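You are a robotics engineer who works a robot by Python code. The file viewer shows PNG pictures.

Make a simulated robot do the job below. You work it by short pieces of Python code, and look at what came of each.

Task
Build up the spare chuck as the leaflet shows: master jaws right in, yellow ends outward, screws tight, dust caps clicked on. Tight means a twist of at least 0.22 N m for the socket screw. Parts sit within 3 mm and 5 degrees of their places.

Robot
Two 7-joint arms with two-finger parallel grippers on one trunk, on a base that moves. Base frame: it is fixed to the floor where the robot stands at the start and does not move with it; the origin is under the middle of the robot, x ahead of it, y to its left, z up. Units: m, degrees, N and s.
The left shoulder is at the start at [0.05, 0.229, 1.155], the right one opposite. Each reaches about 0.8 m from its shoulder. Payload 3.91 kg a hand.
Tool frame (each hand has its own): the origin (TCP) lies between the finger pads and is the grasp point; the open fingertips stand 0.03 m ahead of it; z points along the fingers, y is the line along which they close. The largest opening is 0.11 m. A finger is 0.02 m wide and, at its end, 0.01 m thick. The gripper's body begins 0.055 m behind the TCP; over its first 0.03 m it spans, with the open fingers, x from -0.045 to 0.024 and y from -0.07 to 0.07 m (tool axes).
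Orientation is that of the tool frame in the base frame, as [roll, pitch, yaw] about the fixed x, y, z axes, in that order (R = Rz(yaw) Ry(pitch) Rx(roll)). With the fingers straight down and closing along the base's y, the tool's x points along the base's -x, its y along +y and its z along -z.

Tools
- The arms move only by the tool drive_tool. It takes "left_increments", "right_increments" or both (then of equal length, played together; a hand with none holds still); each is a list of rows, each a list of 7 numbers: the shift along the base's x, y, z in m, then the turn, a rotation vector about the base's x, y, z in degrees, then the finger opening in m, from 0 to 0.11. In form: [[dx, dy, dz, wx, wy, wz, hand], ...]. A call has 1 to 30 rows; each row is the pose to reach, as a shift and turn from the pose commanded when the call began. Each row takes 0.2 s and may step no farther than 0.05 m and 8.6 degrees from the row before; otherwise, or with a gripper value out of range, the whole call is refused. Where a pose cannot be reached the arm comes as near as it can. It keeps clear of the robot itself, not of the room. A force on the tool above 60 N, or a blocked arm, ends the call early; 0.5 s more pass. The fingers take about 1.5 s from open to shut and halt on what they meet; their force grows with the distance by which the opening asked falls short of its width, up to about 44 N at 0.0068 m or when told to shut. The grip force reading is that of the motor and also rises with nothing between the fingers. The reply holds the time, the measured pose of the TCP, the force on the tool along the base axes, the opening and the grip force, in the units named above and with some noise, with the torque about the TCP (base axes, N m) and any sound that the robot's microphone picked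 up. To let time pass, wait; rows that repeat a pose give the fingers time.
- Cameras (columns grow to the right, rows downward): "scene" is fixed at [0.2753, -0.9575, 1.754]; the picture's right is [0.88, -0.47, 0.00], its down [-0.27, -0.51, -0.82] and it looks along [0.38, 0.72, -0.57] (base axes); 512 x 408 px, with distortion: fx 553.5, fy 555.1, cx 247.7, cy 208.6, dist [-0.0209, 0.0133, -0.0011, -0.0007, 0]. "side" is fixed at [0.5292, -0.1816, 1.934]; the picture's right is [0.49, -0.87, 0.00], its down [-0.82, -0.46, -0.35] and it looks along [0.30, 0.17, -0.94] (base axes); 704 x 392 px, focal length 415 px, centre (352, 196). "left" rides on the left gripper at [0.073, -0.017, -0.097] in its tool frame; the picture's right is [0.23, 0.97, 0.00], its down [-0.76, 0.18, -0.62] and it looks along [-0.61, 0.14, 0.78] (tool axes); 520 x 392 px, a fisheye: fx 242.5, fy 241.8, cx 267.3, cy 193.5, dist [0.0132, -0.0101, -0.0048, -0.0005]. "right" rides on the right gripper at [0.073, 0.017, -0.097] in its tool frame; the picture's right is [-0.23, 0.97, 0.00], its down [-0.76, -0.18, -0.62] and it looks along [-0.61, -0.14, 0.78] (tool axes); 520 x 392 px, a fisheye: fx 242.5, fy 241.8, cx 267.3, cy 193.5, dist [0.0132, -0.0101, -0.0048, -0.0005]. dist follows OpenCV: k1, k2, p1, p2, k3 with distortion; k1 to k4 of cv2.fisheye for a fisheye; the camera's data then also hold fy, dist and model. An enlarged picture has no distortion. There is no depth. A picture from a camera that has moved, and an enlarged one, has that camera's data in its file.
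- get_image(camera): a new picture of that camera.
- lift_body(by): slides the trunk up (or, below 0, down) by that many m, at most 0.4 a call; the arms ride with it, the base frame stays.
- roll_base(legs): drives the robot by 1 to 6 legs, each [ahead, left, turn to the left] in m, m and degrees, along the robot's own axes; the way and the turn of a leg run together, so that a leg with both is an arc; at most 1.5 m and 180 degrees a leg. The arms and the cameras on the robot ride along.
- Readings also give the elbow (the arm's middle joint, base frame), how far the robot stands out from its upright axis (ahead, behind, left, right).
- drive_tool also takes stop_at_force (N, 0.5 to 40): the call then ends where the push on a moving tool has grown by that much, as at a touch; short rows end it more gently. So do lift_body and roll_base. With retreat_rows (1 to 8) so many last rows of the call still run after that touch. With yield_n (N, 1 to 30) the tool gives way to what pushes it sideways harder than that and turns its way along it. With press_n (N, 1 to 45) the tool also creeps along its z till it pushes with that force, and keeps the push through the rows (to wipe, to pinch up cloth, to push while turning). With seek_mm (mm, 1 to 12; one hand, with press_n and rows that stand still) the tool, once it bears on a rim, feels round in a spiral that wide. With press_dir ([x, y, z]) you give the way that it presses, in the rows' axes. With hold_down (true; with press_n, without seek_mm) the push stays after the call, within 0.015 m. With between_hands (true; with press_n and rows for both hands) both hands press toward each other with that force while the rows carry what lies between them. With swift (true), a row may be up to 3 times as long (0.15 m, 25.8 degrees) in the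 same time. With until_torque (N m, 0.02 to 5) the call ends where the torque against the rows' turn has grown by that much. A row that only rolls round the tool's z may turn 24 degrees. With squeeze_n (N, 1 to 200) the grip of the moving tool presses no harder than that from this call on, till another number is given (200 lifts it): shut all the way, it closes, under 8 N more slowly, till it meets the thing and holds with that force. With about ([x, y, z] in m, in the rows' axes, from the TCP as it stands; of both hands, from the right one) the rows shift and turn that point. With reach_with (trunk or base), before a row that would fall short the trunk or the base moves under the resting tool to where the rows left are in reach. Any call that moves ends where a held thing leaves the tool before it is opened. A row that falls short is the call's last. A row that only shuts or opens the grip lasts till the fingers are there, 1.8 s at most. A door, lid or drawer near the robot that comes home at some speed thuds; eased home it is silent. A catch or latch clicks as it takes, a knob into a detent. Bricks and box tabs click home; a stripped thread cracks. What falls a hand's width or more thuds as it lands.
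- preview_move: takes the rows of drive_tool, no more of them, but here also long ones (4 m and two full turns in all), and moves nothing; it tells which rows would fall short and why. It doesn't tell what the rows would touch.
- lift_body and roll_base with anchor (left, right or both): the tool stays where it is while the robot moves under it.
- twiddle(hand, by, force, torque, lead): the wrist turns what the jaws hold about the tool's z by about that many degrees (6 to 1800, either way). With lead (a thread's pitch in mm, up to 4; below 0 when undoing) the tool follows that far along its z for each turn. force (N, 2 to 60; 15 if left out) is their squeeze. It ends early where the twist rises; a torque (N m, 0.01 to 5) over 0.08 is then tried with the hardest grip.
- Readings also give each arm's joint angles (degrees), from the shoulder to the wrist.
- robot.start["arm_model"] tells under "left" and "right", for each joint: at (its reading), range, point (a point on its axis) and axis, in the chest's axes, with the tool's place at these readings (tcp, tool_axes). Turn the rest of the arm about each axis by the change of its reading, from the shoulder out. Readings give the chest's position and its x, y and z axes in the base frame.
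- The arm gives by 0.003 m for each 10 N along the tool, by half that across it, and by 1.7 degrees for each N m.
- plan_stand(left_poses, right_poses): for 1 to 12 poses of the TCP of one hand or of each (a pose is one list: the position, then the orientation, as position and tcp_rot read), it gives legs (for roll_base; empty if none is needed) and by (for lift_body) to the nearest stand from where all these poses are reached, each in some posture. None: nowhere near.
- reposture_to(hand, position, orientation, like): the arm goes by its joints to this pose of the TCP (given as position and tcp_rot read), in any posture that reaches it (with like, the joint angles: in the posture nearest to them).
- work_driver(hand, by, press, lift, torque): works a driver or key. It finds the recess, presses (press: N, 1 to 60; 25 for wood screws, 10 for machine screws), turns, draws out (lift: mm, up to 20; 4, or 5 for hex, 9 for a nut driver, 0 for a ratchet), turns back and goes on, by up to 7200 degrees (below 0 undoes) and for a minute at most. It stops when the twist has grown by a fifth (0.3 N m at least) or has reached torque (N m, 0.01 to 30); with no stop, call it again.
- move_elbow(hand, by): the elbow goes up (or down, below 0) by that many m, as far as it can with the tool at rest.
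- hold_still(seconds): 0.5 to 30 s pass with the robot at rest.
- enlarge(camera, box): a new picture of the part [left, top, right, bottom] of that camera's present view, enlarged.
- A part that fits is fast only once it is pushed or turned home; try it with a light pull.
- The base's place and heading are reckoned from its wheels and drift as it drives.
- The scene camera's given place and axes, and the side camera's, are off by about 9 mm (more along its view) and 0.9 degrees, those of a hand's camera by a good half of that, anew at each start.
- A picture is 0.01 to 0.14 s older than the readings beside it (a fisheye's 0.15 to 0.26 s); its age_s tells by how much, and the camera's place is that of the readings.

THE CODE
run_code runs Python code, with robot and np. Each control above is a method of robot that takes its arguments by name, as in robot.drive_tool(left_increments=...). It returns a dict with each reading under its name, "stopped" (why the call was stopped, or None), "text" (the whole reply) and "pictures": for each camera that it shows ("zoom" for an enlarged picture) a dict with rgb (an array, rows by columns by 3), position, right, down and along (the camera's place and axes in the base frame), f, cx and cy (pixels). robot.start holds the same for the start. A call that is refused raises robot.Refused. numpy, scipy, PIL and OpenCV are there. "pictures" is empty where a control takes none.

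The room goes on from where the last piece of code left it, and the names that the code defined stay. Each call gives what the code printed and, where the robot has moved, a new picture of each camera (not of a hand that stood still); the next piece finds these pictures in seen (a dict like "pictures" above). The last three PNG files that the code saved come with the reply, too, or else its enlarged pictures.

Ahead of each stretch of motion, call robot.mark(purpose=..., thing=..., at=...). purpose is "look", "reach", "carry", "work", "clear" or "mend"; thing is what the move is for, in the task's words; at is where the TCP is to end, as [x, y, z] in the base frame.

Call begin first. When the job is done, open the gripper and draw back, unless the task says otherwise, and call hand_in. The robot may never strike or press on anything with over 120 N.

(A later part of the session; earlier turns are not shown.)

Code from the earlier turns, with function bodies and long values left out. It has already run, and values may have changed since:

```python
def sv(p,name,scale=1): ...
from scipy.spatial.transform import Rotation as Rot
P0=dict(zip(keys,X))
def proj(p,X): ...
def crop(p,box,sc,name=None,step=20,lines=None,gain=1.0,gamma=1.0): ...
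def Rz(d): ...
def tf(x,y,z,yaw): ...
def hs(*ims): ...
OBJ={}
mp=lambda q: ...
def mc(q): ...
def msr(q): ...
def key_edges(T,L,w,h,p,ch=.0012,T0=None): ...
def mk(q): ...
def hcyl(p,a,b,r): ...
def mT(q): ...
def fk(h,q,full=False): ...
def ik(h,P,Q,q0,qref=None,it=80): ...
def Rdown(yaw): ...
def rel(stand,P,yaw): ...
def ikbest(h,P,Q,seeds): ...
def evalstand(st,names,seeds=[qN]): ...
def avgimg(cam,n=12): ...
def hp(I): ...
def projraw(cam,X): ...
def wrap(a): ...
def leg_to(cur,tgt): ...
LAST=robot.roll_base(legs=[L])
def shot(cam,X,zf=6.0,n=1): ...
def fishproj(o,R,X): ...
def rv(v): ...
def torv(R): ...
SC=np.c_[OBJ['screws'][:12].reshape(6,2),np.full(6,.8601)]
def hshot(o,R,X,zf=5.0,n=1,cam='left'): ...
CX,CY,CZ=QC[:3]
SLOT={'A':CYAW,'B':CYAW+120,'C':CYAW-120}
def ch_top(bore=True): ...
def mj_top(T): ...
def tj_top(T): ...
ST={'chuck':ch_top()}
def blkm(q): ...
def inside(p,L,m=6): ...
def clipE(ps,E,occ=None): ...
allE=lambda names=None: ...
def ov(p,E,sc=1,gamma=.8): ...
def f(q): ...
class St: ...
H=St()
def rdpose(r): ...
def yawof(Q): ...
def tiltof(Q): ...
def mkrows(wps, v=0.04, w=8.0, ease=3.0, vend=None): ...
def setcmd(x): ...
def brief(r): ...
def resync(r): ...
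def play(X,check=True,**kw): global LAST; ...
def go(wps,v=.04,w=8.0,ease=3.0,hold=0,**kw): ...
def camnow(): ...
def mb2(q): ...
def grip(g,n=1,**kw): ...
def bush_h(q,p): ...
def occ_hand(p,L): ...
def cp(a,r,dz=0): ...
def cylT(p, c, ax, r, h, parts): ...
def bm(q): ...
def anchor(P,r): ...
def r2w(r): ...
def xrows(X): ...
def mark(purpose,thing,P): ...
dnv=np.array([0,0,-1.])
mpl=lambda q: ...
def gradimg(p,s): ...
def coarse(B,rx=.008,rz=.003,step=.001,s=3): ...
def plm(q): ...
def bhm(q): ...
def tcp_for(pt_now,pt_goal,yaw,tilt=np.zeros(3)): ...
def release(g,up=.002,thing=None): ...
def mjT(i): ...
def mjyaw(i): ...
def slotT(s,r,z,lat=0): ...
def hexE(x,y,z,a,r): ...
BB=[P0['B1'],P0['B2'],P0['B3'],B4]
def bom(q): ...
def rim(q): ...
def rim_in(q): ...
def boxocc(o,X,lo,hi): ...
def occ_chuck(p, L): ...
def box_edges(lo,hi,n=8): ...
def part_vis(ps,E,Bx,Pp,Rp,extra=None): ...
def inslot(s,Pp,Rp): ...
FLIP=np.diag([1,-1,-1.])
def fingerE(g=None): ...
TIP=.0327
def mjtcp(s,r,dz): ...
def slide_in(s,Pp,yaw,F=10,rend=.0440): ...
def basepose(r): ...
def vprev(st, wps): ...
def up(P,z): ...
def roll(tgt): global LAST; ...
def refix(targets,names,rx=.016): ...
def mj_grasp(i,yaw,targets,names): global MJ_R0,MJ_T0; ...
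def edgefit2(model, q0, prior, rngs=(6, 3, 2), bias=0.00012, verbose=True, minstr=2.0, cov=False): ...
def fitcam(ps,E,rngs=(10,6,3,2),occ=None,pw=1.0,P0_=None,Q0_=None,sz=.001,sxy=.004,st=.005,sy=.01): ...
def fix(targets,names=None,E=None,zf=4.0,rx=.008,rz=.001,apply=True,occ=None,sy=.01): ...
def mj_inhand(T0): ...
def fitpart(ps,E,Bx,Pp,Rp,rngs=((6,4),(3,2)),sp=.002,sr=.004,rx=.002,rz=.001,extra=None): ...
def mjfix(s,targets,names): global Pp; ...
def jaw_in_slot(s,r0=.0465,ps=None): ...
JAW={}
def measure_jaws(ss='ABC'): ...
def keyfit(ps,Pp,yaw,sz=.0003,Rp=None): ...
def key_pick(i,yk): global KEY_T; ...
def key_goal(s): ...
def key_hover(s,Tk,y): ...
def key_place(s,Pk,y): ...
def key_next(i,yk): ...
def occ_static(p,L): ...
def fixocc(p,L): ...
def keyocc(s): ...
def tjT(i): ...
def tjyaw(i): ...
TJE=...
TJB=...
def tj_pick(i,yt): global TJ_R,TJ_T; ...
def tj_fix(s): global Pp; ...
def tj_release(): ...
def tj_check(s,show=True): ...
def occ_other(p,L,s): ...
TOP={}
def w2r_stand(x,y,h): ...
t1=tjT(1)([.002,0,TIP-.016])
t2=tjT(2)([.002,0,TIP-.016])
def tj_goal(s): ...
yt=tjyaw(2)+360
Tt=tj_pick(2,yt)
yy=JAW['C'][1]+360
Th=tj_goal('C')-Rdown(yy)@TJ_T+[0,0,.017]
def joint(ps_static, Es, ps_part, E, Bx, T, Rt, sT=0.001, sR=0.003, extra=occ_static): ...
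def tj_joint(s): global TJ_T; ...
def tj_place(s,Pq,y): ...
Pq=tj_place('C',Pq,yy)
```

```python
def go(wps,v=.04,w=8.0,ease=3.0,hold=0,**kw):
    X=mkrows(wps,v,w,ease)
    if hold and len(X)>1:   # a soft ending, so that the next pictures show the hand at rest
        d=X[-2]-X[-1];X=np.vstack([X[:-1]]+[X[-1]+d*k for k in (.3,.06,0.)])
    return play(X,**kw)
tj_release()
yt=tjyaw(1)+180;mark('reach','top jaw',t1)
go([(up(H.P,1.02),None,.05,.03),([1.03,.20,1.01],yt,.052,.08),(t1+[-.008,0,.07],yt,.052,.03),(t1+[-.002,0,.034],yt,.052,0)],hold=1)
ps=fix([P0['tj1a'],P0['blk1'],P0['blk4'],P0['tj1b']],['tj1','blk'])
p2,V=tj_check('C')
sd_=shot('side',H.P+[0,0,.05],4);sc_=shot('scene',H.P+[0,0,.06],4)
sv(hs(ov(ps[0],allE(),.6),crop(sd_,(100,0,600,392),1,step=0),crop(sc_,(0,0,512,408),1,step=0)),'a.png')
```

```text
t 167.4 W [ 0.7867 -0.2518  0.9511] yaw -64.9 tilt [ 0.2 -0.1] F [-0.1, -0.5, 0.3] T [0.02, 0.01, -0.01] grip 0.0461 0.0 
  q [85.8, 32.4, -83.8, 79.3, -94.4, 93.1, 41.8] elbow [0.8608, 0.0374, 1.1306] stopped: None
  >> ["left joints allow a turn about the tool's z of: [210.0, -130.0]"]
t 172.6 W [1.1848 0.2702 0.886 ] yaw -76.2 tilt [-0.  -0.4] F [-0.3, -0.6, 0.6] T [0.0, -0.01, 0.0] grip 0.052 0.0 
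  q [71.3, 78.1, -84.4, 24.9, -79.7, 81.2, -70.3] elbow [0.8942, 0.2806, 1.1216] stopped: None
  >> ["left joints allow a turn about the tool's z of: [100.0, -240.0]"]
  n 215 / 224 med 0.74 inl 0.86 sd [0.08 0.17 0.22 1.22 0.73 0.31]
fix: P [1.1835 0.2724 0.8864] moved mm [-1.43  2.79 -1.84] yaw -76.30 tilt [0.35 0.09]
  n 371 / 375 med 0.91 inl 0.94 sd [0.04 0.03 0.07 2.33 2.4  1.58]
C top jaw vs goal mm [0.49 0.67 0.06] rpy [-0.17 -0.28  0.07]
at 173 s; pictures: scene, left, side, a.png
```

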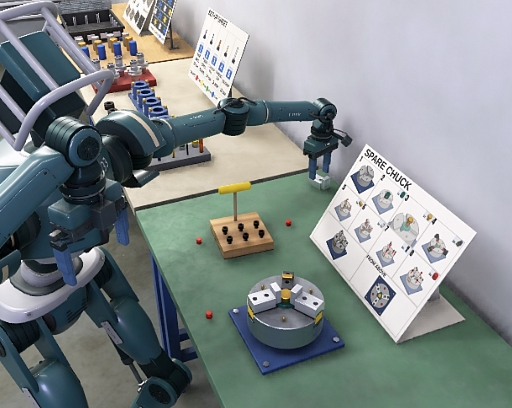

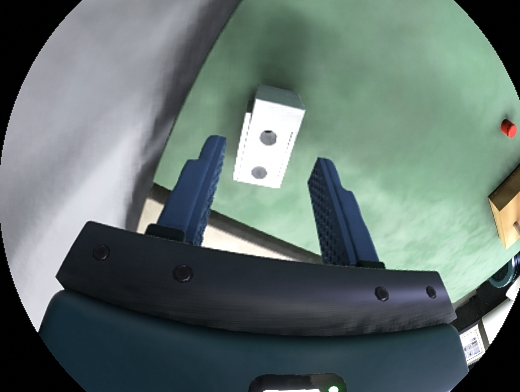

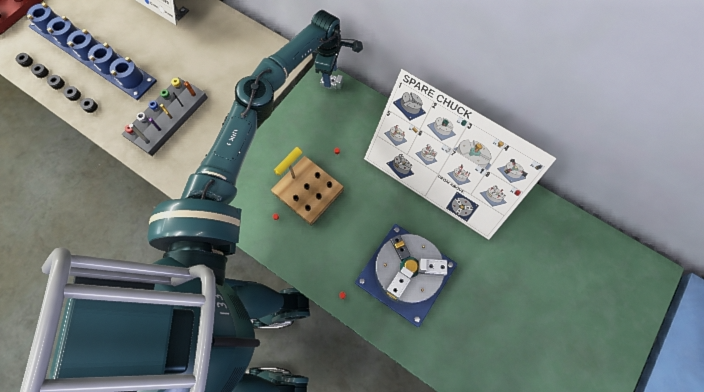

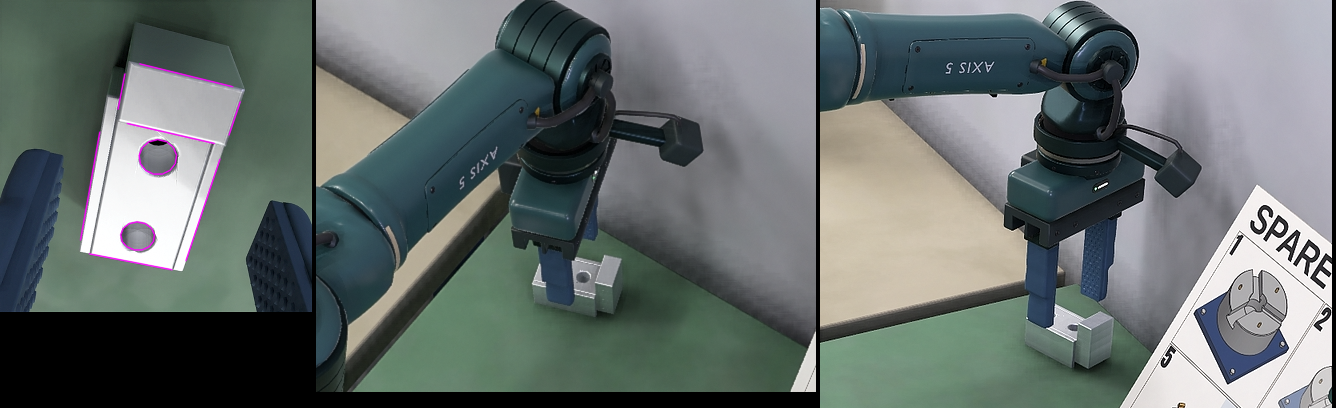

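```python
Tt=tj_pick(1,yt);yy=JAW['A'][1]%360+180
Th=tj_goal('A')-Rdown(yy)@TJ_T+[0,0,.018];mark('carry','top jaw',Th-[0,0,.018])
go([(up(Tt,.93)+[-.008,-.002,0],None,None,.04),([1.0,.13,1.02],yt-15,None,.08),(up(Th,1.02),yy,None,.03),(Th,yy,None,0)],v=.037,hold=1)
P2,R2=tj_fix('A');Pq=tj_joint('A')
```

```text
PREVIEW: left hand would fall short: row 5 (row 5: the arm is stretched; short by 0.004 m and 0.0 degrees; the last pose is in reach with the trunk moved by -0.05 m; with reach_with the robot looks for a place from which the rows are in reach)
Traceback (most recent call last):
  File "code88", line 2, in <module>
    Tt=tj_pick(1,yt);yy=JAW['A'][1]%360+180
  File "code80", line 12, in tj_pick
    go([(Tt+[0,0,.022],yt,.052,.005),(Tt,yt,.046,0)],v=.018);grip(0.0);H.gm=LAST['left_grip_width']
    ~~^^^^^^^^^^^^^^^^^^^^^^^^^^^^^^^^^^^^^^^^^^^^^^^^^^^^^^
  File "code87", line 6, in go
    return play(X,**kw)
  File "code31", line 52, in play
    if 'every row' not in t: print('PREVIEW:',t);raise RuntimeError('unreachable')
                                                 ^^^^^^^^^^^^^^^^^^^^^^^^^^^^^^^^^
RuntimeError: unreachable
at 173 s; pictures: scene, side
```

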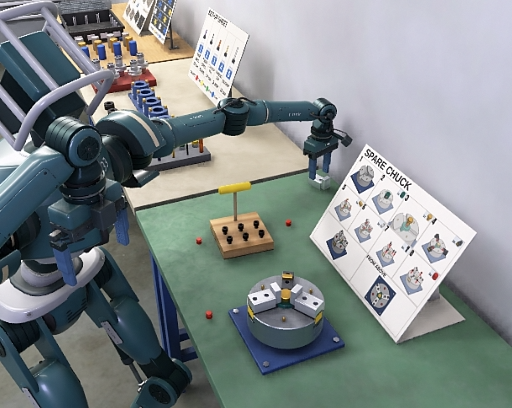

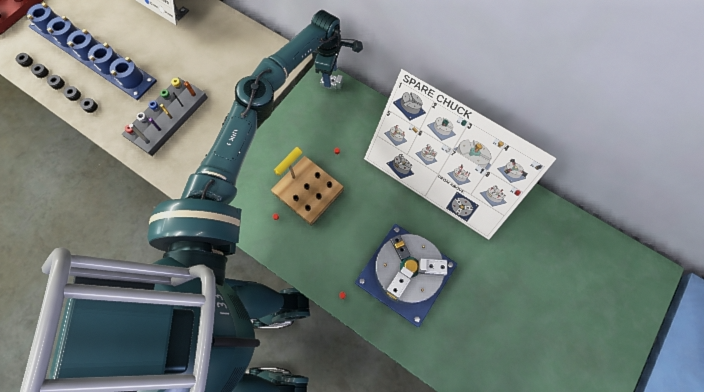

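```python
Tt=tjT(1)([.002,0,TIP-.015])
mark('reach','top jaw',Tt)
go([(up(Tt,H.P[2]),yt,.050,0)],v=.015)
dz=Tt[2]-H.P[2];LAST=robot.lift_body(by=float(dz));brief(LAST);H.P[2]+=dz
Pp=tjT(1)([0,0,0]);TJ_R=FLIP@Rz(180)
ps=fix([P0['tj1a'],P0['blk1'],P0['tj1b']],['tj1','blk'],rx=.003,rz=.003,apply=False);print(H.Qm.T@(Pp-H.Pm))
sv(ov(ps[0],allE(),.6),'a.png')
```

```text
t 173.6 W [1.1877 0.2692 0.8874] yaw -76.1 tilt [-0.4 -0.4] F [-1.0, -0.3, 0.5] T [0.04, 0.01, 0.0] grip 0.0498 0.0 
  q [72.4, 74.6, -84.2, 18.3, -80.3, 82.5, -73.2] elbow [0.8964, 0.2622, 1.1185] stopped: None
  >> ["left joints allow a turn about the tool's z of: [100.0, -240.0]"]
t 174.7 W [1.1866 0.2699 0.8556] yaw -76.1 tilt [-0.4 -0.4] F [0.2, 0.5, 0.4] T [-0.01, 0.01, 0.01] grip 0.0498 0.0 
  q [71.9, 74.6, -83.8, 18.4, -80.3, 82.3, -73.2] elbow [0.8993, 0.2613, 1.0905] stopped: None
  n 183 / 195 med 1.01 inl 0.78 sd [0.05 0.16 0.2  1.29 0.52 0.36]
fix: P [1.1866 0.269  0.8543] moved mm [-0.3  -0.57 -0.94] yaw -76.21 tilt [-0.08 -0.09]
[ 0.0015 -0.0005  0.0168]
at 175 s; pictures: scene, right, left, side, a.png
```

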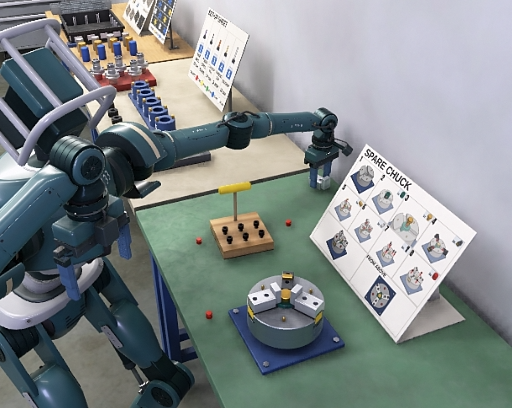

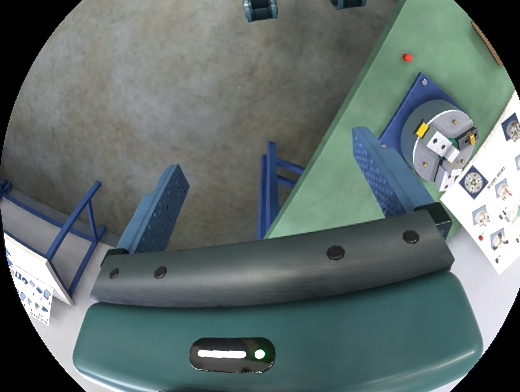

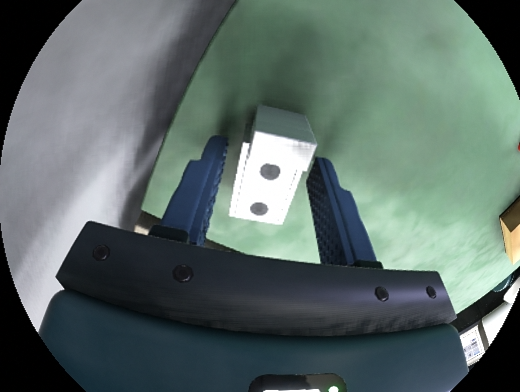

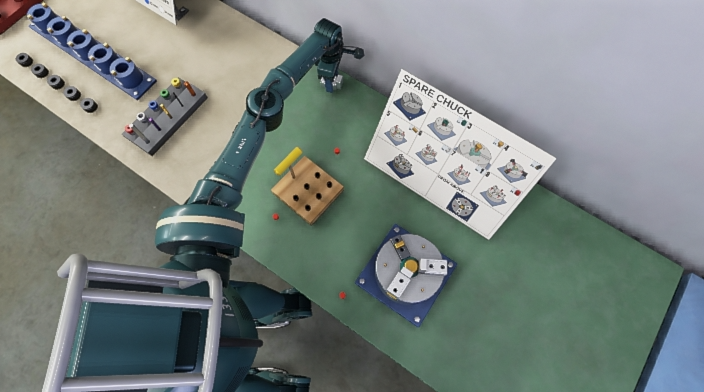

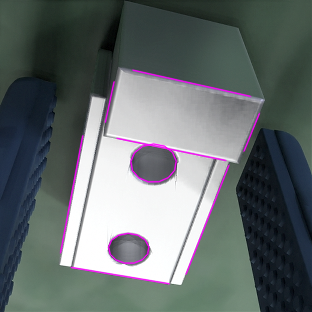

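```python
H.P,H.Q=H.Pm.copy(),H.Qm.copy();H.Q=Rdown(H.yaw)
grip(0.0);H.gm=LAST['left_grip_width']
TJ_T=H.Q.T@(Pp-H.P);TJ_T[1]=0;del ST['tj1'];print(TJ_T)
yy=JAW['A'][1]%360+180
Th=tj_goal('A')-Rdown(yy)@TJ_T+[0,0,.018];mark('carry','top jaw',Th-[0,0,.018])
LAST=robot.lift_body(by=.04);brief(LAST);H.P[2]+=.04
go([(H.P+[-.03,-.01,.05],None,None,.04),([1.0,.13,1.02],yt-15,None,.08),(up(Th,1.02),yy,None,.03),(Th,yy,None,0)],v=.037,hold=1)
P2,R2=tj_fix('A');Pq=tj_joint('A')
```

```text
t 175.4 W [1.1867 0.2698 0.8559] yaw -76.1 tilt [-0.4 -0.4] F [-0.9, 1.0, 0.9] T [0.03, -0.01, 0.0] grip 0.0333 43.9 
  q [72.0, 74.6, -83.8, 18.4, -80.3, 82.4, -73.2] elbow [0.8993, 0.2613, 1.0905] stopped: None
  >> ["left joints allow a turn about the tool's z of: [100.0, -240.0]"]
[0.0015 0.     0.0168]
t 176.6 W [1.1877 0.268  0.8958] yaw -76.2 tilt [-0.4 -0.4] F [0.8, -0.8, -1.4] T [0.01, 0.0, 0.01] grip 0.0333 43.5 
  q [72.5, 74.5, -84.5, 18.2, -80.1, 82.5, -73.3] elbow [0.8993, 0.2574, 1.124] stopped: None
t 181.5 W [ 0.7929 -0.1673  0.9728] yaw -125.1 tilt [-0.6 -0.1] F [-0.5, 1.0, -1.0] T [0.01, 0.02, -0.01] grip 0.0333 44.3 
  q [81.1, 47.0, -76.7, 99.1, -94.4, 97.3, -13.8] elbow [0.8943, 0.1098, 1.1295] stopped: None
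  >> ["left joints allow a turn about the tool's z of: [150.0, -180.0]"]
  n 540 / 551 med 1.29 inl 0.67 sd [0.07 0.06 0.05 0.4  0.4  0.37]
fix: P [ 0.7925 -0.1696  0.9723] moved mm [ 0.05 -1.1   0.65] yaw -125.10 tilt [-0.28  0.05]
  n 235 / 237 med 0.99 inl 0.8 sd [0.05 0.09 0.12 1.58 1.87 1.46]
vs goal mm [-0.91 -0.6  18.66] rpy [0.26 0.12 0.05]
vs goal mm [-0.88 -0.46 17.97] rpy [ 0.17 -0.28  0.08]
  n 865 / 885 med 1.16 inl 0.72 sd [0.03 0.03 0.05 0.43 0.4  0.33 0.07 0.03 0.1  1.57 1.27 1.1 ]
hand moved [-0.19  0.18 -0.41] [-0.    0.09  0.11] in hand moved [0.17 0.04 0.21] [ 0.02 -0.28 -0.06]
vs goal mm [-1.06 -0.28 18.03] rpy [ 0.31 -0.11  0.22]
at 182 s; pictures: scene, right, left, side, a.png
```

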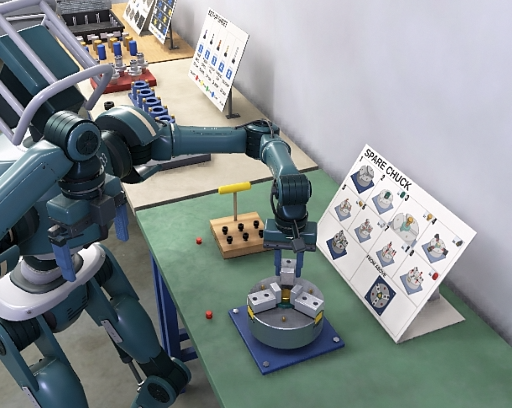

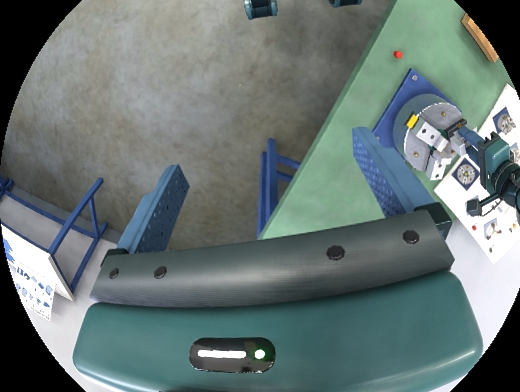

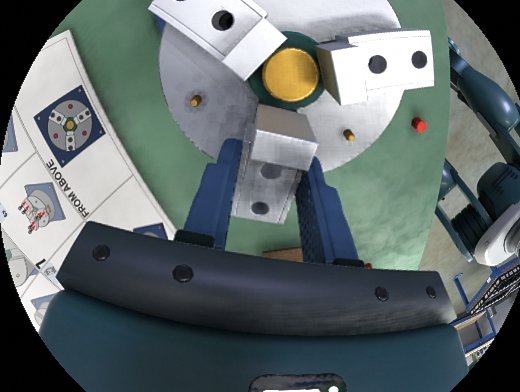

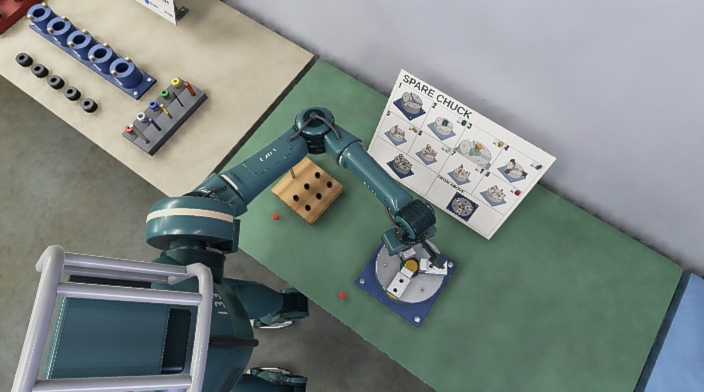

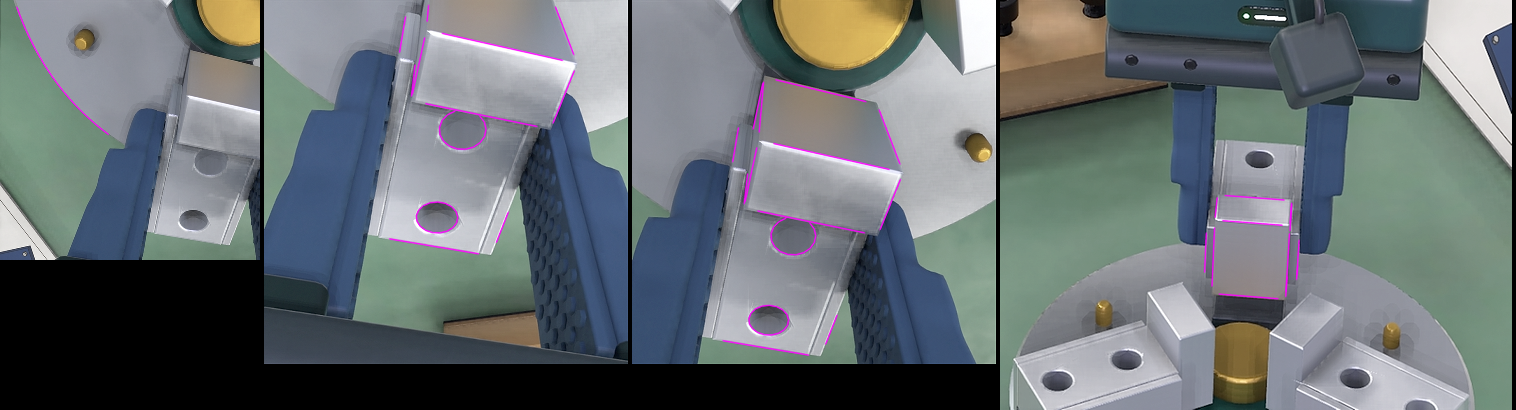

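```python
Pq=tj_place('A',Pq,yy)
```

```text
t 183.1 W [ 0.7917 -0.17    0.9538] yaw -125.4 tilt [-0.5 -0.2] F [0.3, 0.2, 2.2] T [0.09, 0.05, 0.0] grip 0.0333 43.8 
  q [79.3, 47.2, -77.6, 99.2, -96.1, 95.4, -14.2] elbow [0.8938, 0.1117, 1.1179] stopped: None
  >> ["left joints allow a turn about the tool's z of: [150.0, -180.0]"]
  n 799 / 815 med 1.2 inl 0.71 sd [0.03 0.02 0.04 0.43 0.46 0.32 0.08 0.03 0.11 1.54 1.35 1.09]
hand moved [ 0.22 -0.53  1.49] [ 0.03  0.18 -0.23] in hand moved [ 0.02 -0.03  0.04] [ 0.17 -0.28 -0.07]
vs goal mm [-0.35 -0.46  1.25] rpy [-0.01 -0.2  -0.16]
at 183 s; pictures: scene, left, side, a.png
```

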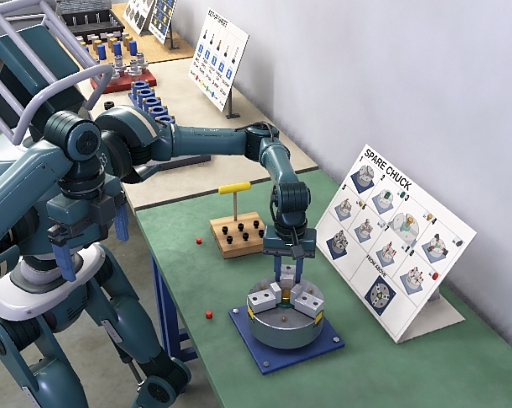

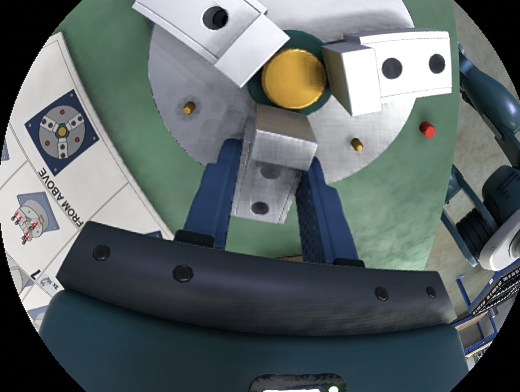

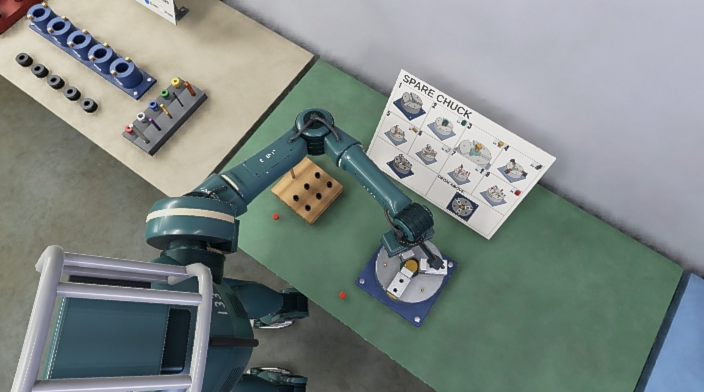

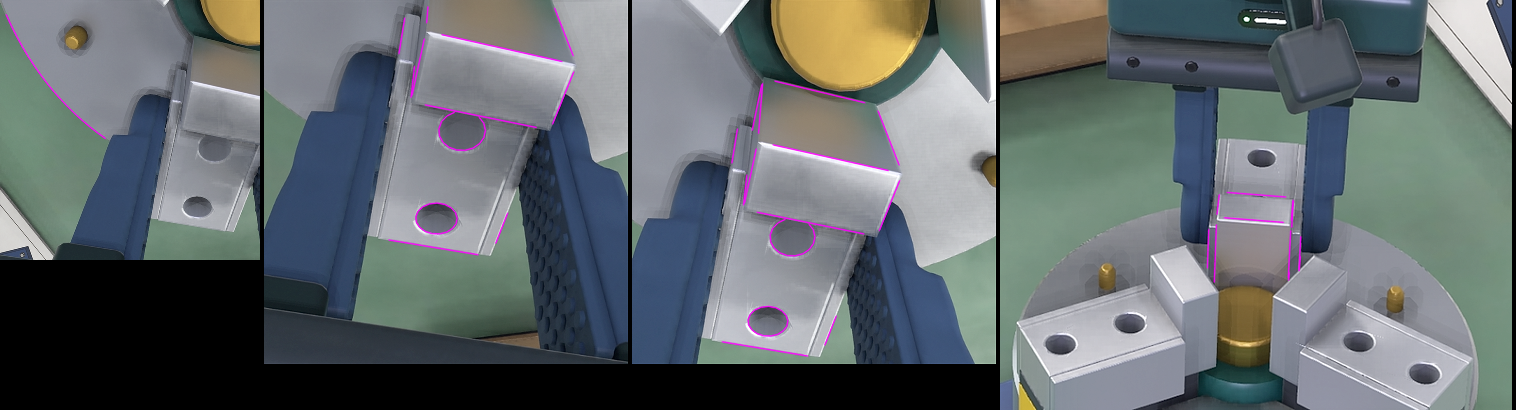

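```python
tj_release();go([(up(H.P,1.03),None,.036,0)])
for s in 'ABC': ps,V=tj_check(s)
sc_=shot('scene',[CX,CY,.925],n=2)
sv(crop(sc_,(0,0,512,408),2,step=0),'a.png')
CAP=[np.array([OBJ['caps'][2*i],OBJ['caps'][2*i+1],.8272]) for i in range(3)];Tc=OBJ['T'][:3]
def W2(st): return (*w2r_stand(*st),0)
s1=[(up(H.P,1.03),235)]+sum([[(up(SC[i],.98),260),(up(SC[i],.885),260),(slotT('C',.074,1.02),205)] for i in (0,5)],[])+[(up(Tc,1.02),169),(up(Tc,.948),169),(up(Tc,1.08),169),(slotT('C',.074,1.12),200),(slotT('C',.074,1.07),200)]
s2=[(up(H.P,1.03),235),(up(CAP[0],.97),235),(up(CAP[0],.85),235),(cp(-5,.062,.1),235),(up(CAP[1],.98),235),(up(CAP[1],.85),235),(cp(115,.062,.1),235),(up(CAP[2],.98),235),(up(CAP[2],.85),235),(cp(-125,.062,.1),235),(slotT('B',.074,1.12),235),(slotT('A',.074,1.12),235)]
for st in [(.28,-.07,-30),(.27,-.06,-35),(.29,-.08,-25),(.26,-.05,-38)]:
    print(st,[vprev(W2(st),s)[:160] for s in (s1,s2)])
```

```text
t 183.8 W [ 0.7927 -0.169   0.955 ] yaw -125.4 tilt [-0.4 -0.1] F [0.1, 0.0, -0.3] T [0.02, -0.01, -0.02] grip 0.0458 0.1 
  q [79.3, 47.2, -77.5, 99.3, -96.1, 95.4, -14.2] elbow [0.8938, 0.1117, 1.1179] stopped: None
  >> ["left joints allow a turn about the tool's z of: [150.0, -180.0]"]
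t 185.2 W [ 0.794  -0.168   1.0314] yaw -125.4 tilt [-0.3 -0. ] F [-1.2, 0.7, -1.0] T [-0.01, 0.0, 0.02] grip 0.0355 0.0 
  q [86.7, 46.0, -73.5, 98.0, -90.1, 104.1, -13.5] elbow [0.8923, 0.1023, 1.1502] stopped: None
  >> ["left joints allow a turn about the tool's z of: [150.0, -180.0]"]
  n 222 / 225 med 0.67 inl 0.85 sd [0.05 0.06 0.1  2.22 2.68 1.47]
A top jaw vs goal mm [-0.54 -0.49  0.05] rpy [-0.14 -0.26  0.1 ]
  n 342 / 352 med 0.69 inl 0.89 sd [0.04 0.03 0.07 2.78 2.53 1.42]
B top jaw vs goal mm [-0.44 -0.17 -0.03] rpy [ 0.12 -0.27  0.19]
  n 330 / 333 med 0.93 inl 0.9 sd [0.04 0.04 0.07 2.35 2.41 1.7 ]
C top jaw vs goal mm [0.49 0.67 0.05] rpy [-0.09 -0.34  0.01]
(0.28, -0.07, -30) ['every row is in reach', 'every row is in reach']
(0.27, -0.06, -35) ['every row is in reach', 'every row is in reach']
(0.29, -0.08, -25) ['every row is in reach', 'every row is in reach']
(0.26, -0.05, -38) ['every row is in reach', 'every row is in reach']
at 185 s; pictures: scene, left, side, a.png
```

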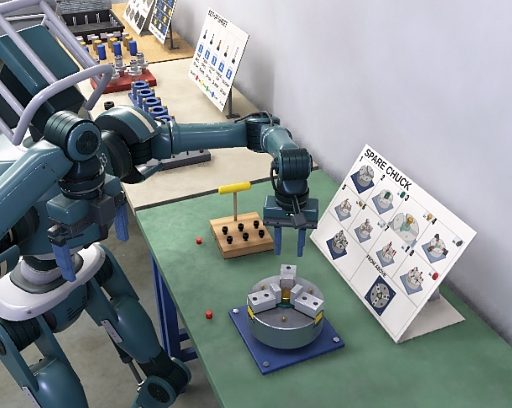

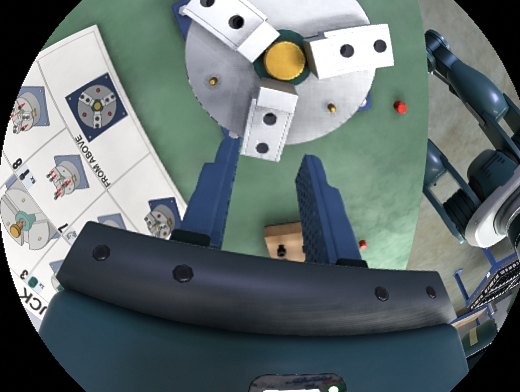

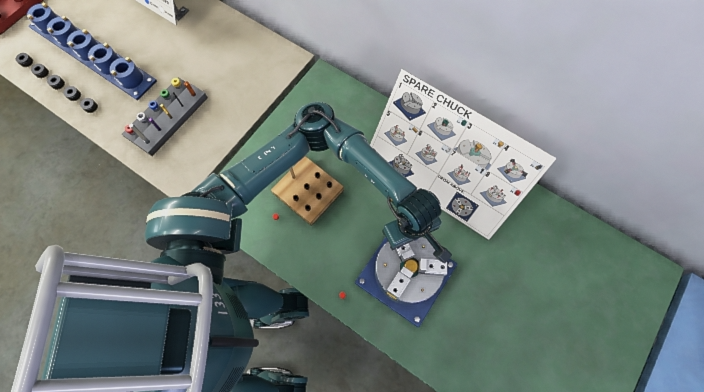

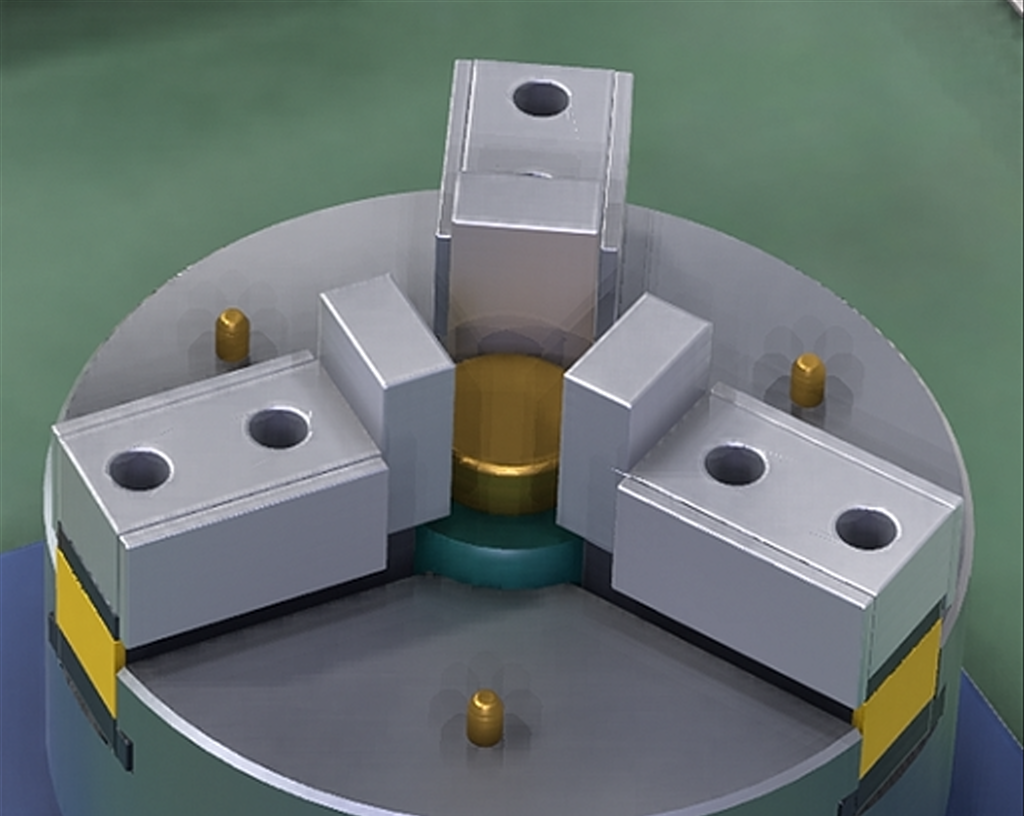

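```python
ZS=.8601;Ts=up(SC[3],ZS-.008+TIP)
mark('reach','socket screw',Ts)
roll(w2r_stand(.28,-.07,-30))
CH=['tA','tB','tC','rim','bolts']
ps=refix([TOP['A'][0],TOP['C'][0],TOP['B'][0],cp(115,.07),cp(-5,.07),cp(-125,.07)],CH+['blk'],rx=.022)
b=basepose(LAST);print('base in W',Rz(H.dpos)@[b[0],b[1],0]+H.off,b[2]+H.dyaw)
sv(hs(*[ov(z,allE(),.45) for z in ps[:5]]),'a.png')
```

```text
leg [0.08531832493363141, -0.20513958038103997, 30.124532205253246]
t 187.7 W [ 0.7992 -0.128   1.0315] yaw -96.5 tilt [-0.2 -0.1] F [0.2, 0.2, 0.7] T [0.03, 0.02, 0.05] grip 0.0355 0.1 
  q [86.7, 46.0, -73.5, 97.9, -90.1, 104.2, -13.6] elbow [0.7529, 0.1505, 1.1521] stopped: None
base [  0.2874  -0.0839 -30.5373   1.1577]
  n 1279 / 1311 med 0.98 inl 0.73 sd [0.06 0.06 0.04 0.25 0.27 0.21]
fix: P [ 0.8007 -0.1176  1.0306] moved mm [ 1.44 10.42 -0.92] yaw -95.26 tilt [-0.01  0.1 ]
dyaw 0.5358683193228444
base in W [ 0.2771 -0.0721 -0.0037] -30.00143028054868
at 188 s; pictures: scene, right, left, side, a.png
```

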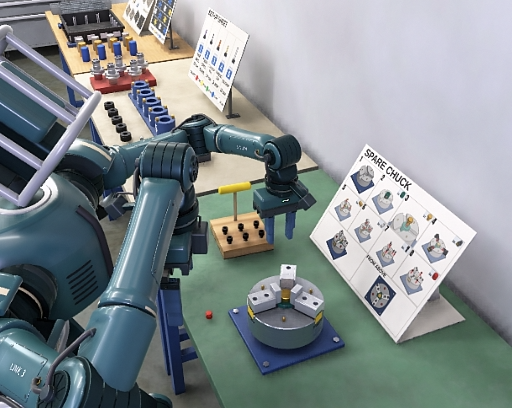

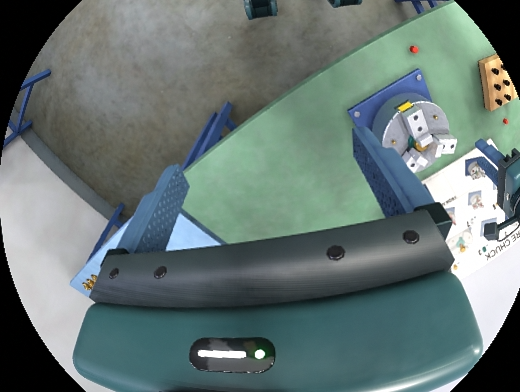

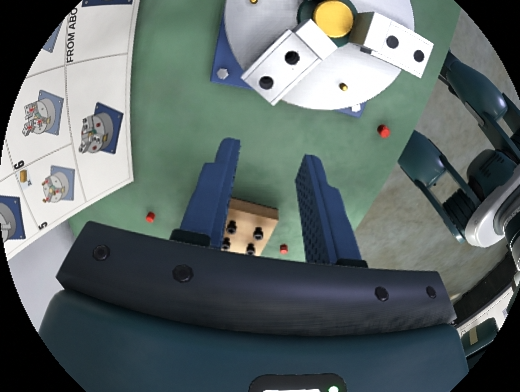

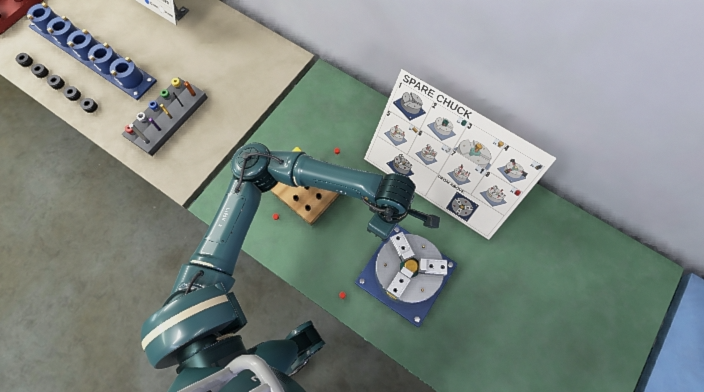

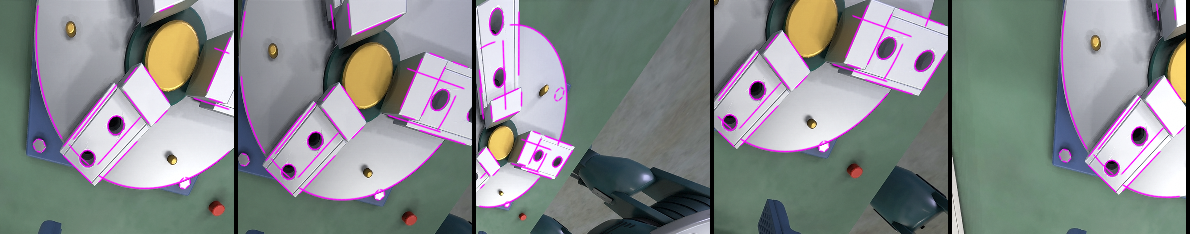

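```python
def scr_occ(p,L):
    m=np.zeros(len(L),bool)
    for i in LEFT: m|=boxocc(p['o'],L,SC[i]+[-.009,-.009,-.02],SC[i]+[.009,.009,.001])
    return m
LEFT=[0,1,2,3,4,5]
def screw_hover(i,yk,via=[]):
    Ts=up(SC[i],ZS-.008+TIP);mark('reach','socket screw',Ts)
    go(via+[(up(Ts,1.0),yk,.032,.04),(Ts+[0,0,.06],yk,.032,.01),(Ts+[0,0,.02],yk,.032,0)],hold=1)
def screw_fix(i):
    ps=fix([P0['blk%d'%k] for k in (1,2,3,4)]+[BB[3],BB[0]],['blk','bolts'],occ=lambda p,L:fixocc(p,L)|scr_occ(p,L),zf=3.5,rx=.006)
    pk=hshot(*camnow(),SC[i]+[0,0,-.005],6)
    m=lambda q:cylT(pk,SC[i]+q,dnv,.008,.0102,['far','bot','side'])
    d=coarse(m(np.zeros(3)),.002,0,.0005,2);q=edgefit2(m,d,lambda q:q/[.002,.002,.0002],rngs=(6,4,3));print('screw off mm',(q*1000).round(2))
    sv(hs(*[ov(z,allE(),.45) for z in ps[:4]],ov(pk,[L for p,L in m(q)],.7)),'a.png');return SC[i]+q
screw_hover(3,295);Sp=screw_fix(3)
```

```text
t 190.6 W [0.872  0.0922 0.9057] yaw -65.1 tilt [ 0.  -0.5] F [0.1, -0.6, 0.2] T [0.0, 0.03, 0.01] grip 0.033 0.1 
  q [68.8, 75.1, -75.1, 95.3, -95.6, 84.5, -15.4] elbow [0.6798, 0.2911, 1.1254] stopped: None
  >> ["left joints allow a turn about the tool's z of: [150.0, -180.0]"]
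  n 131 / 131 med 0.31 inl 0.95 sd [0.29 0.17 0.27 1.05 1.83 0.33]
fix: P [0.8723 0.0931 0.9049] moved mm [-0.24  0.26  0.07] yaw -65.15 tilt [ 0.1  -0.01]
  n 39 / 52 med 1.31 inl 0.92 sd [0.12 0.12 0.2 ]
screw off mm [0.02 0.23 0.1 ]
at 191 s; pictures: scene, left, side, a.png
```

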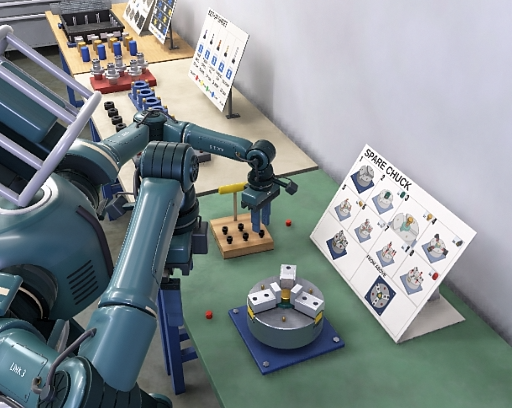

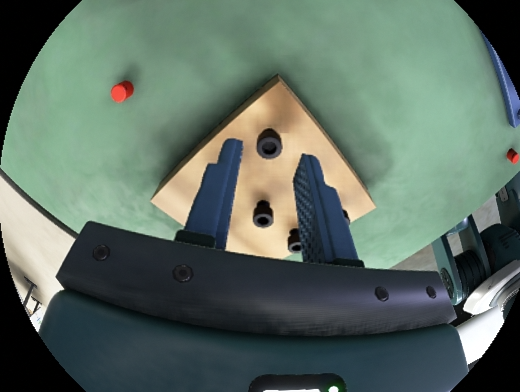

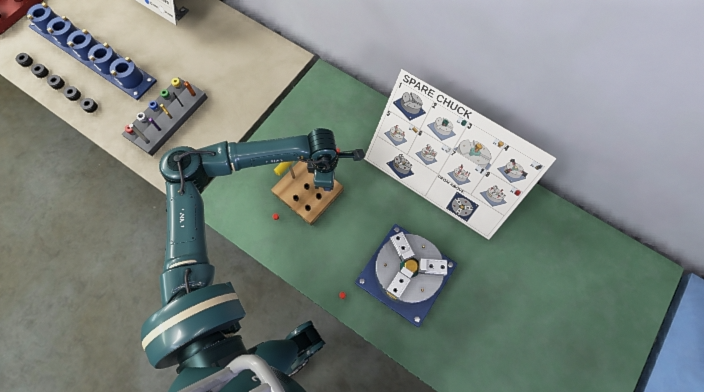

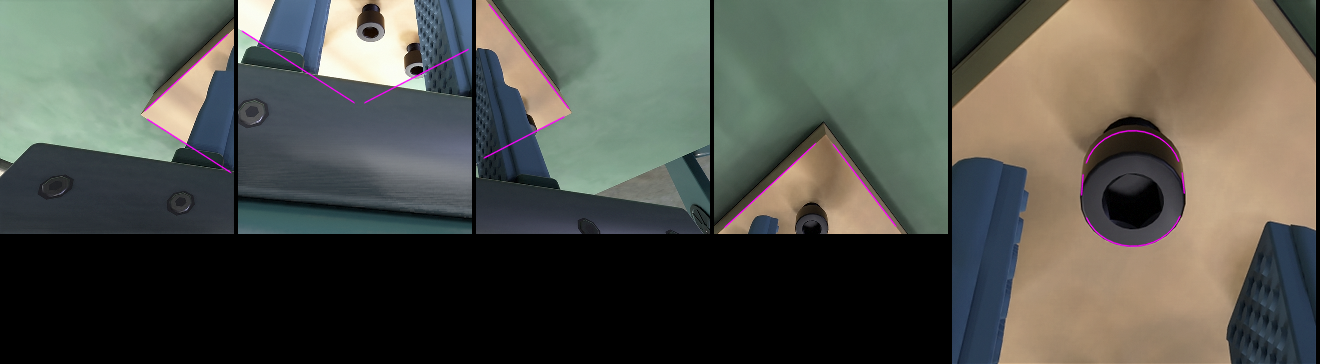

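```python
def hole(s,k): return tf(*TOP[s][0],TOP[s][1])([.027*k,0,0])
SL=.0364
def screw_pick(i,Sp,yk):
    global SCR_T
    Ts=up(Sp,ZS-.008+TIP)
    go([(Ts+[0,0,.012],yk,.030,.004),(Ts,yk,.026,0)],v=.015);grip(0.0);H.gm=LAST['left_grip_width']
    SCR_T=H.Q.T@(Sp-H.P);LEFT.remove(i);return Ts
def screw_carry(Ts,s,k,y,gap=.007):
    Th=hole(s,k)+[0,0,gap+SL+.010]-Rdown(y)@SCR_T;mark('carry','socket screw',Th-[0,0,gap+.02])
    go([(Ts+[0,0,.045],None,None,0.008),(up(Ts,1.02)+[0,-.02,0],None,None,.05),(up(Th,1.04),y,None,.02),(Th,y,None,0)],v=.037,hold=1)
    H.held=[(SCR_T+[-.009,-.009,-.001],SCR_T+[.009,.009,.011]),(SCR_T+[-.006,-.006,0],SCR_T+[.006,.006,.011+SL])]
    return fix([TOP[j][0]+Rz(SLOT[j])@[.012,0,0] for j in 'ABC']+[cp(SLOT[s]+60,.07),cp(SLOT[s]-60,.07)]+[b for b in BB if np.linalg.norm(b[:2]-hole(s,k)[:2])<.15],CH,rx=.005,zf=3.5)
Ts=screw_pick(3,Sp,295)
ps=screw_carry(Ts,'C',0,295)
c0=H.P+H.Q@SCR_T
pk=hshot(*camnow(),c0+[0,0,-.02],5);sc_=shot('scene',c0+[0,0,-.03],n=2)
E=lambda p:[L for _,L in cylT(p,c0,H.Q[:,2],.008,.0102,['far','bot','side'])+cylT(p,c0+H.Q[:,2]*.010,H.Q[:,2],.005,.03,['bot','side'])]+ST['tC']
u,v=proj(sc_,c0+[0,0,-.03])[0]
sv(hs(ov(pk,E(pk),1.2),crop(sc_,(u-90,v-100,u+90,v+100),3.2,step=20,gamma=.6,lines=E(sc_))),'a.png')
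```

```text
t 191.9 W [0.8735 0.0936 0.8832] yaw -64.7 tilt [-0.  -0.4] F [-0.6, -0.4, 0.8] T [0.0, -0.02, -0.01] grip 0.0255 0.1 
  q [66.7, 74.5, -76.0, 94.3, -96.4, 81.8, -15.2] elbow [0.6768, 0.2933, 1.1234] stopped: None
  >> ["left joints allow a turn about the tool's z of: [150.0, -180.0]"]
t 192.4 W [0.8735 0.0936 0.8832] yaw -64.9 tilt [-0.1 -0.5] F [-0.5, -0.9, 0.8] T [0.0, 0.02, 0.02] grip 0.0152 43.7 
  q [66.7, 74.5, -76.0, 94.3, -96.4, 81.7, -15.5] elbow [0.6796, 0.2914, 1.1214] stopped: None
  >> ["left joints allow a turn about the tool's z of: [150.0, -180.0]"]
t 196.2 W [ 0.7873 -0.2482  1.0143] yaw -64.9 tilt [-0.1 -0.5] F [0.3, -0.8, -1.1] T [0.05, 0.0, 0.0] grip 0.0152 44.2 
  q [89.4, 23.3, -79.7, 78.8, -92.4, 99.3, 20.4] elbow [0.7544, 0.028, 1.1574] stopped: None
  >> ["left joints allow a turn about the tool's z of: [190.0, -150.0]"]
  n 740 / 750 med 0.77 inl 0.82 sd [0.07 0.07 0.05 0.29 0.27 0.21]
fix: P [ 0.787  -0.2502  1.0148] moved mm [ 2.11 -0.35 -0.16] yaw -64.81 tilt [-0.13  0.12]
at 196 s; pictures: scene, left, side, a.png
```

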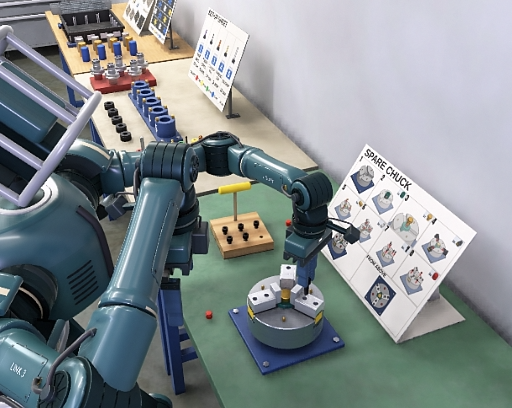

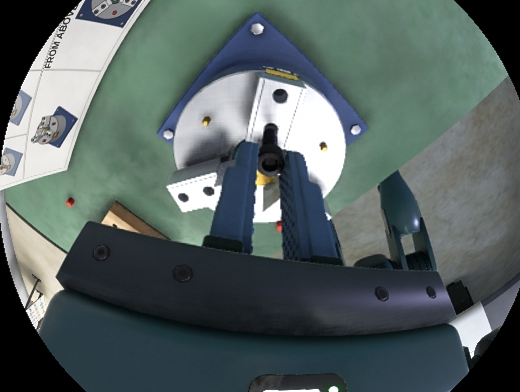

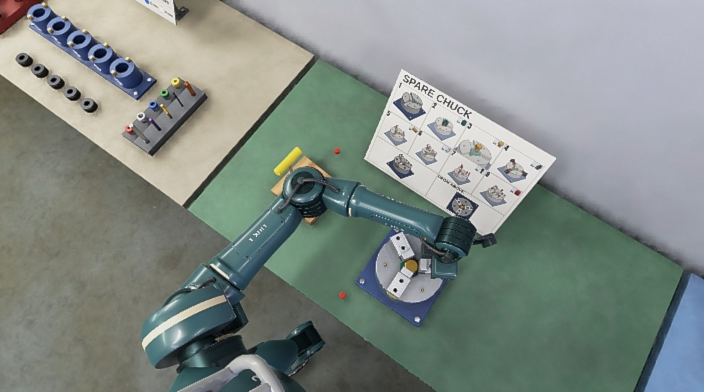

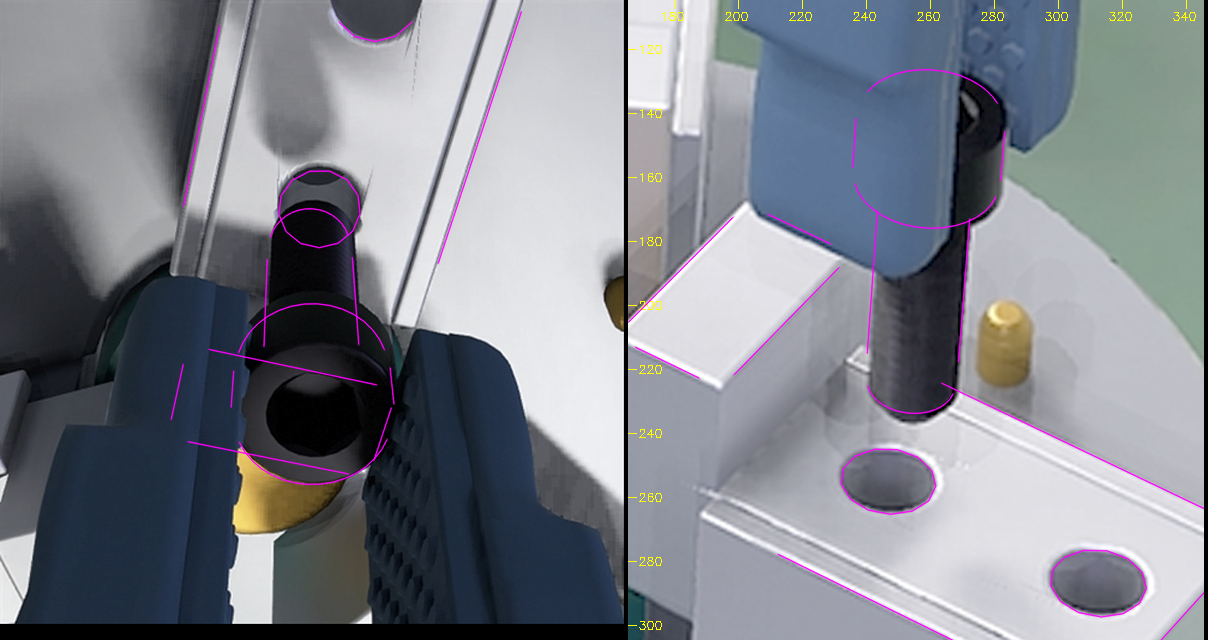

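```python
def screw_edges(ps,c,ax,rs,L,hh):
    E=[]
    for p in ps:
        E+=cylT(p,c,ax,.008,hh+.0005,['far','bot','side'])
        E+=cylT(p,c+ax*(hh+(.012 if p['cam']=='left' else .004)),ax,rs,L-(.012 if p['cam']=='left' else .004),['bot','side'])
    return E
def screw_fit(dims=False,sa=.01):
    c0=H.P+H.Q@SCR_T;a0=H.Q[:,2]
    pk=hshot(*camnow(),c0+[0,0,-.02],5,n=2);sc_=shot('scene',c0+[0,0,-.03],n=2)
    def par(q): return c0+H.Q@q[:3],a0+H.Q@[q[3],q[4],0],SD[0]+q[5],SD[1]+q[6],SD[2]+q[7]
    full=lambda q:screw_edges([pk,sc_],*par(q));hd=H.held;H.held=[]
    keep=[~(occ_hand(p,L)|occ_static(p,L)) for p,L in full(np.zeros(8))];H.held=hd
    m=lambda q:[(p,L[k]) for (p,L),k in zip(full(q),keep) if k.sum()>=4]
    sd=.002 if dims else .00002
    q=edgefit2(m,np.zeros(8),lambda q:q/[.001,.0004,.0015,sa,.004,sd/4,sd,sd],rngs=(12,8,5,3),bias=.00008);c,ax,rs,L,hh=par(q)
    tip=c+ax*(hh+L);print('in hand moved',(q[:3]*1000).round(2),'lean',np.degrees(q[3:5]).round(2),'dims',np.round([rs*1e3,L*1e3,hh*1e3],2))
    u,v=proj(sc_,c0+[0,0,-.03])[0];M=m(q)
    sv(hs(ov(pk,[L for p,L in M if p is pk],.8,.6),crop(sc_,(u-80,v-90,u+80,v+90),2.3,step=0,gamma=.6,lines=[L for p,L in M if p is sc_])),'a.png')
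    return c,ax,tip,(rs,L,hh)
SD=(.0048,.0315,.0105)
c,ax,tip,dm=screw_fit(True);print('tip vs hole mm',((tip-hole('C',0))*1000).round(2),'top',((c-hole('C',0))*1000).round(2))
```

```text
n 66 / 68 med 0.86 inl 0.64 sd [0.25 0.12 0.32 7.45 3.29 0.05 0.48 0.22]
in hand moved [ 0.4   0.33 -0.29] lean [ 0.2  -0.02] dims [ 4.97 29.26 12.07]
tip vs hole mm [ 1.91 -0.84 12.21] top [ 1.93 -0.8  53.54]
at 196 s; pictures: a.png
```

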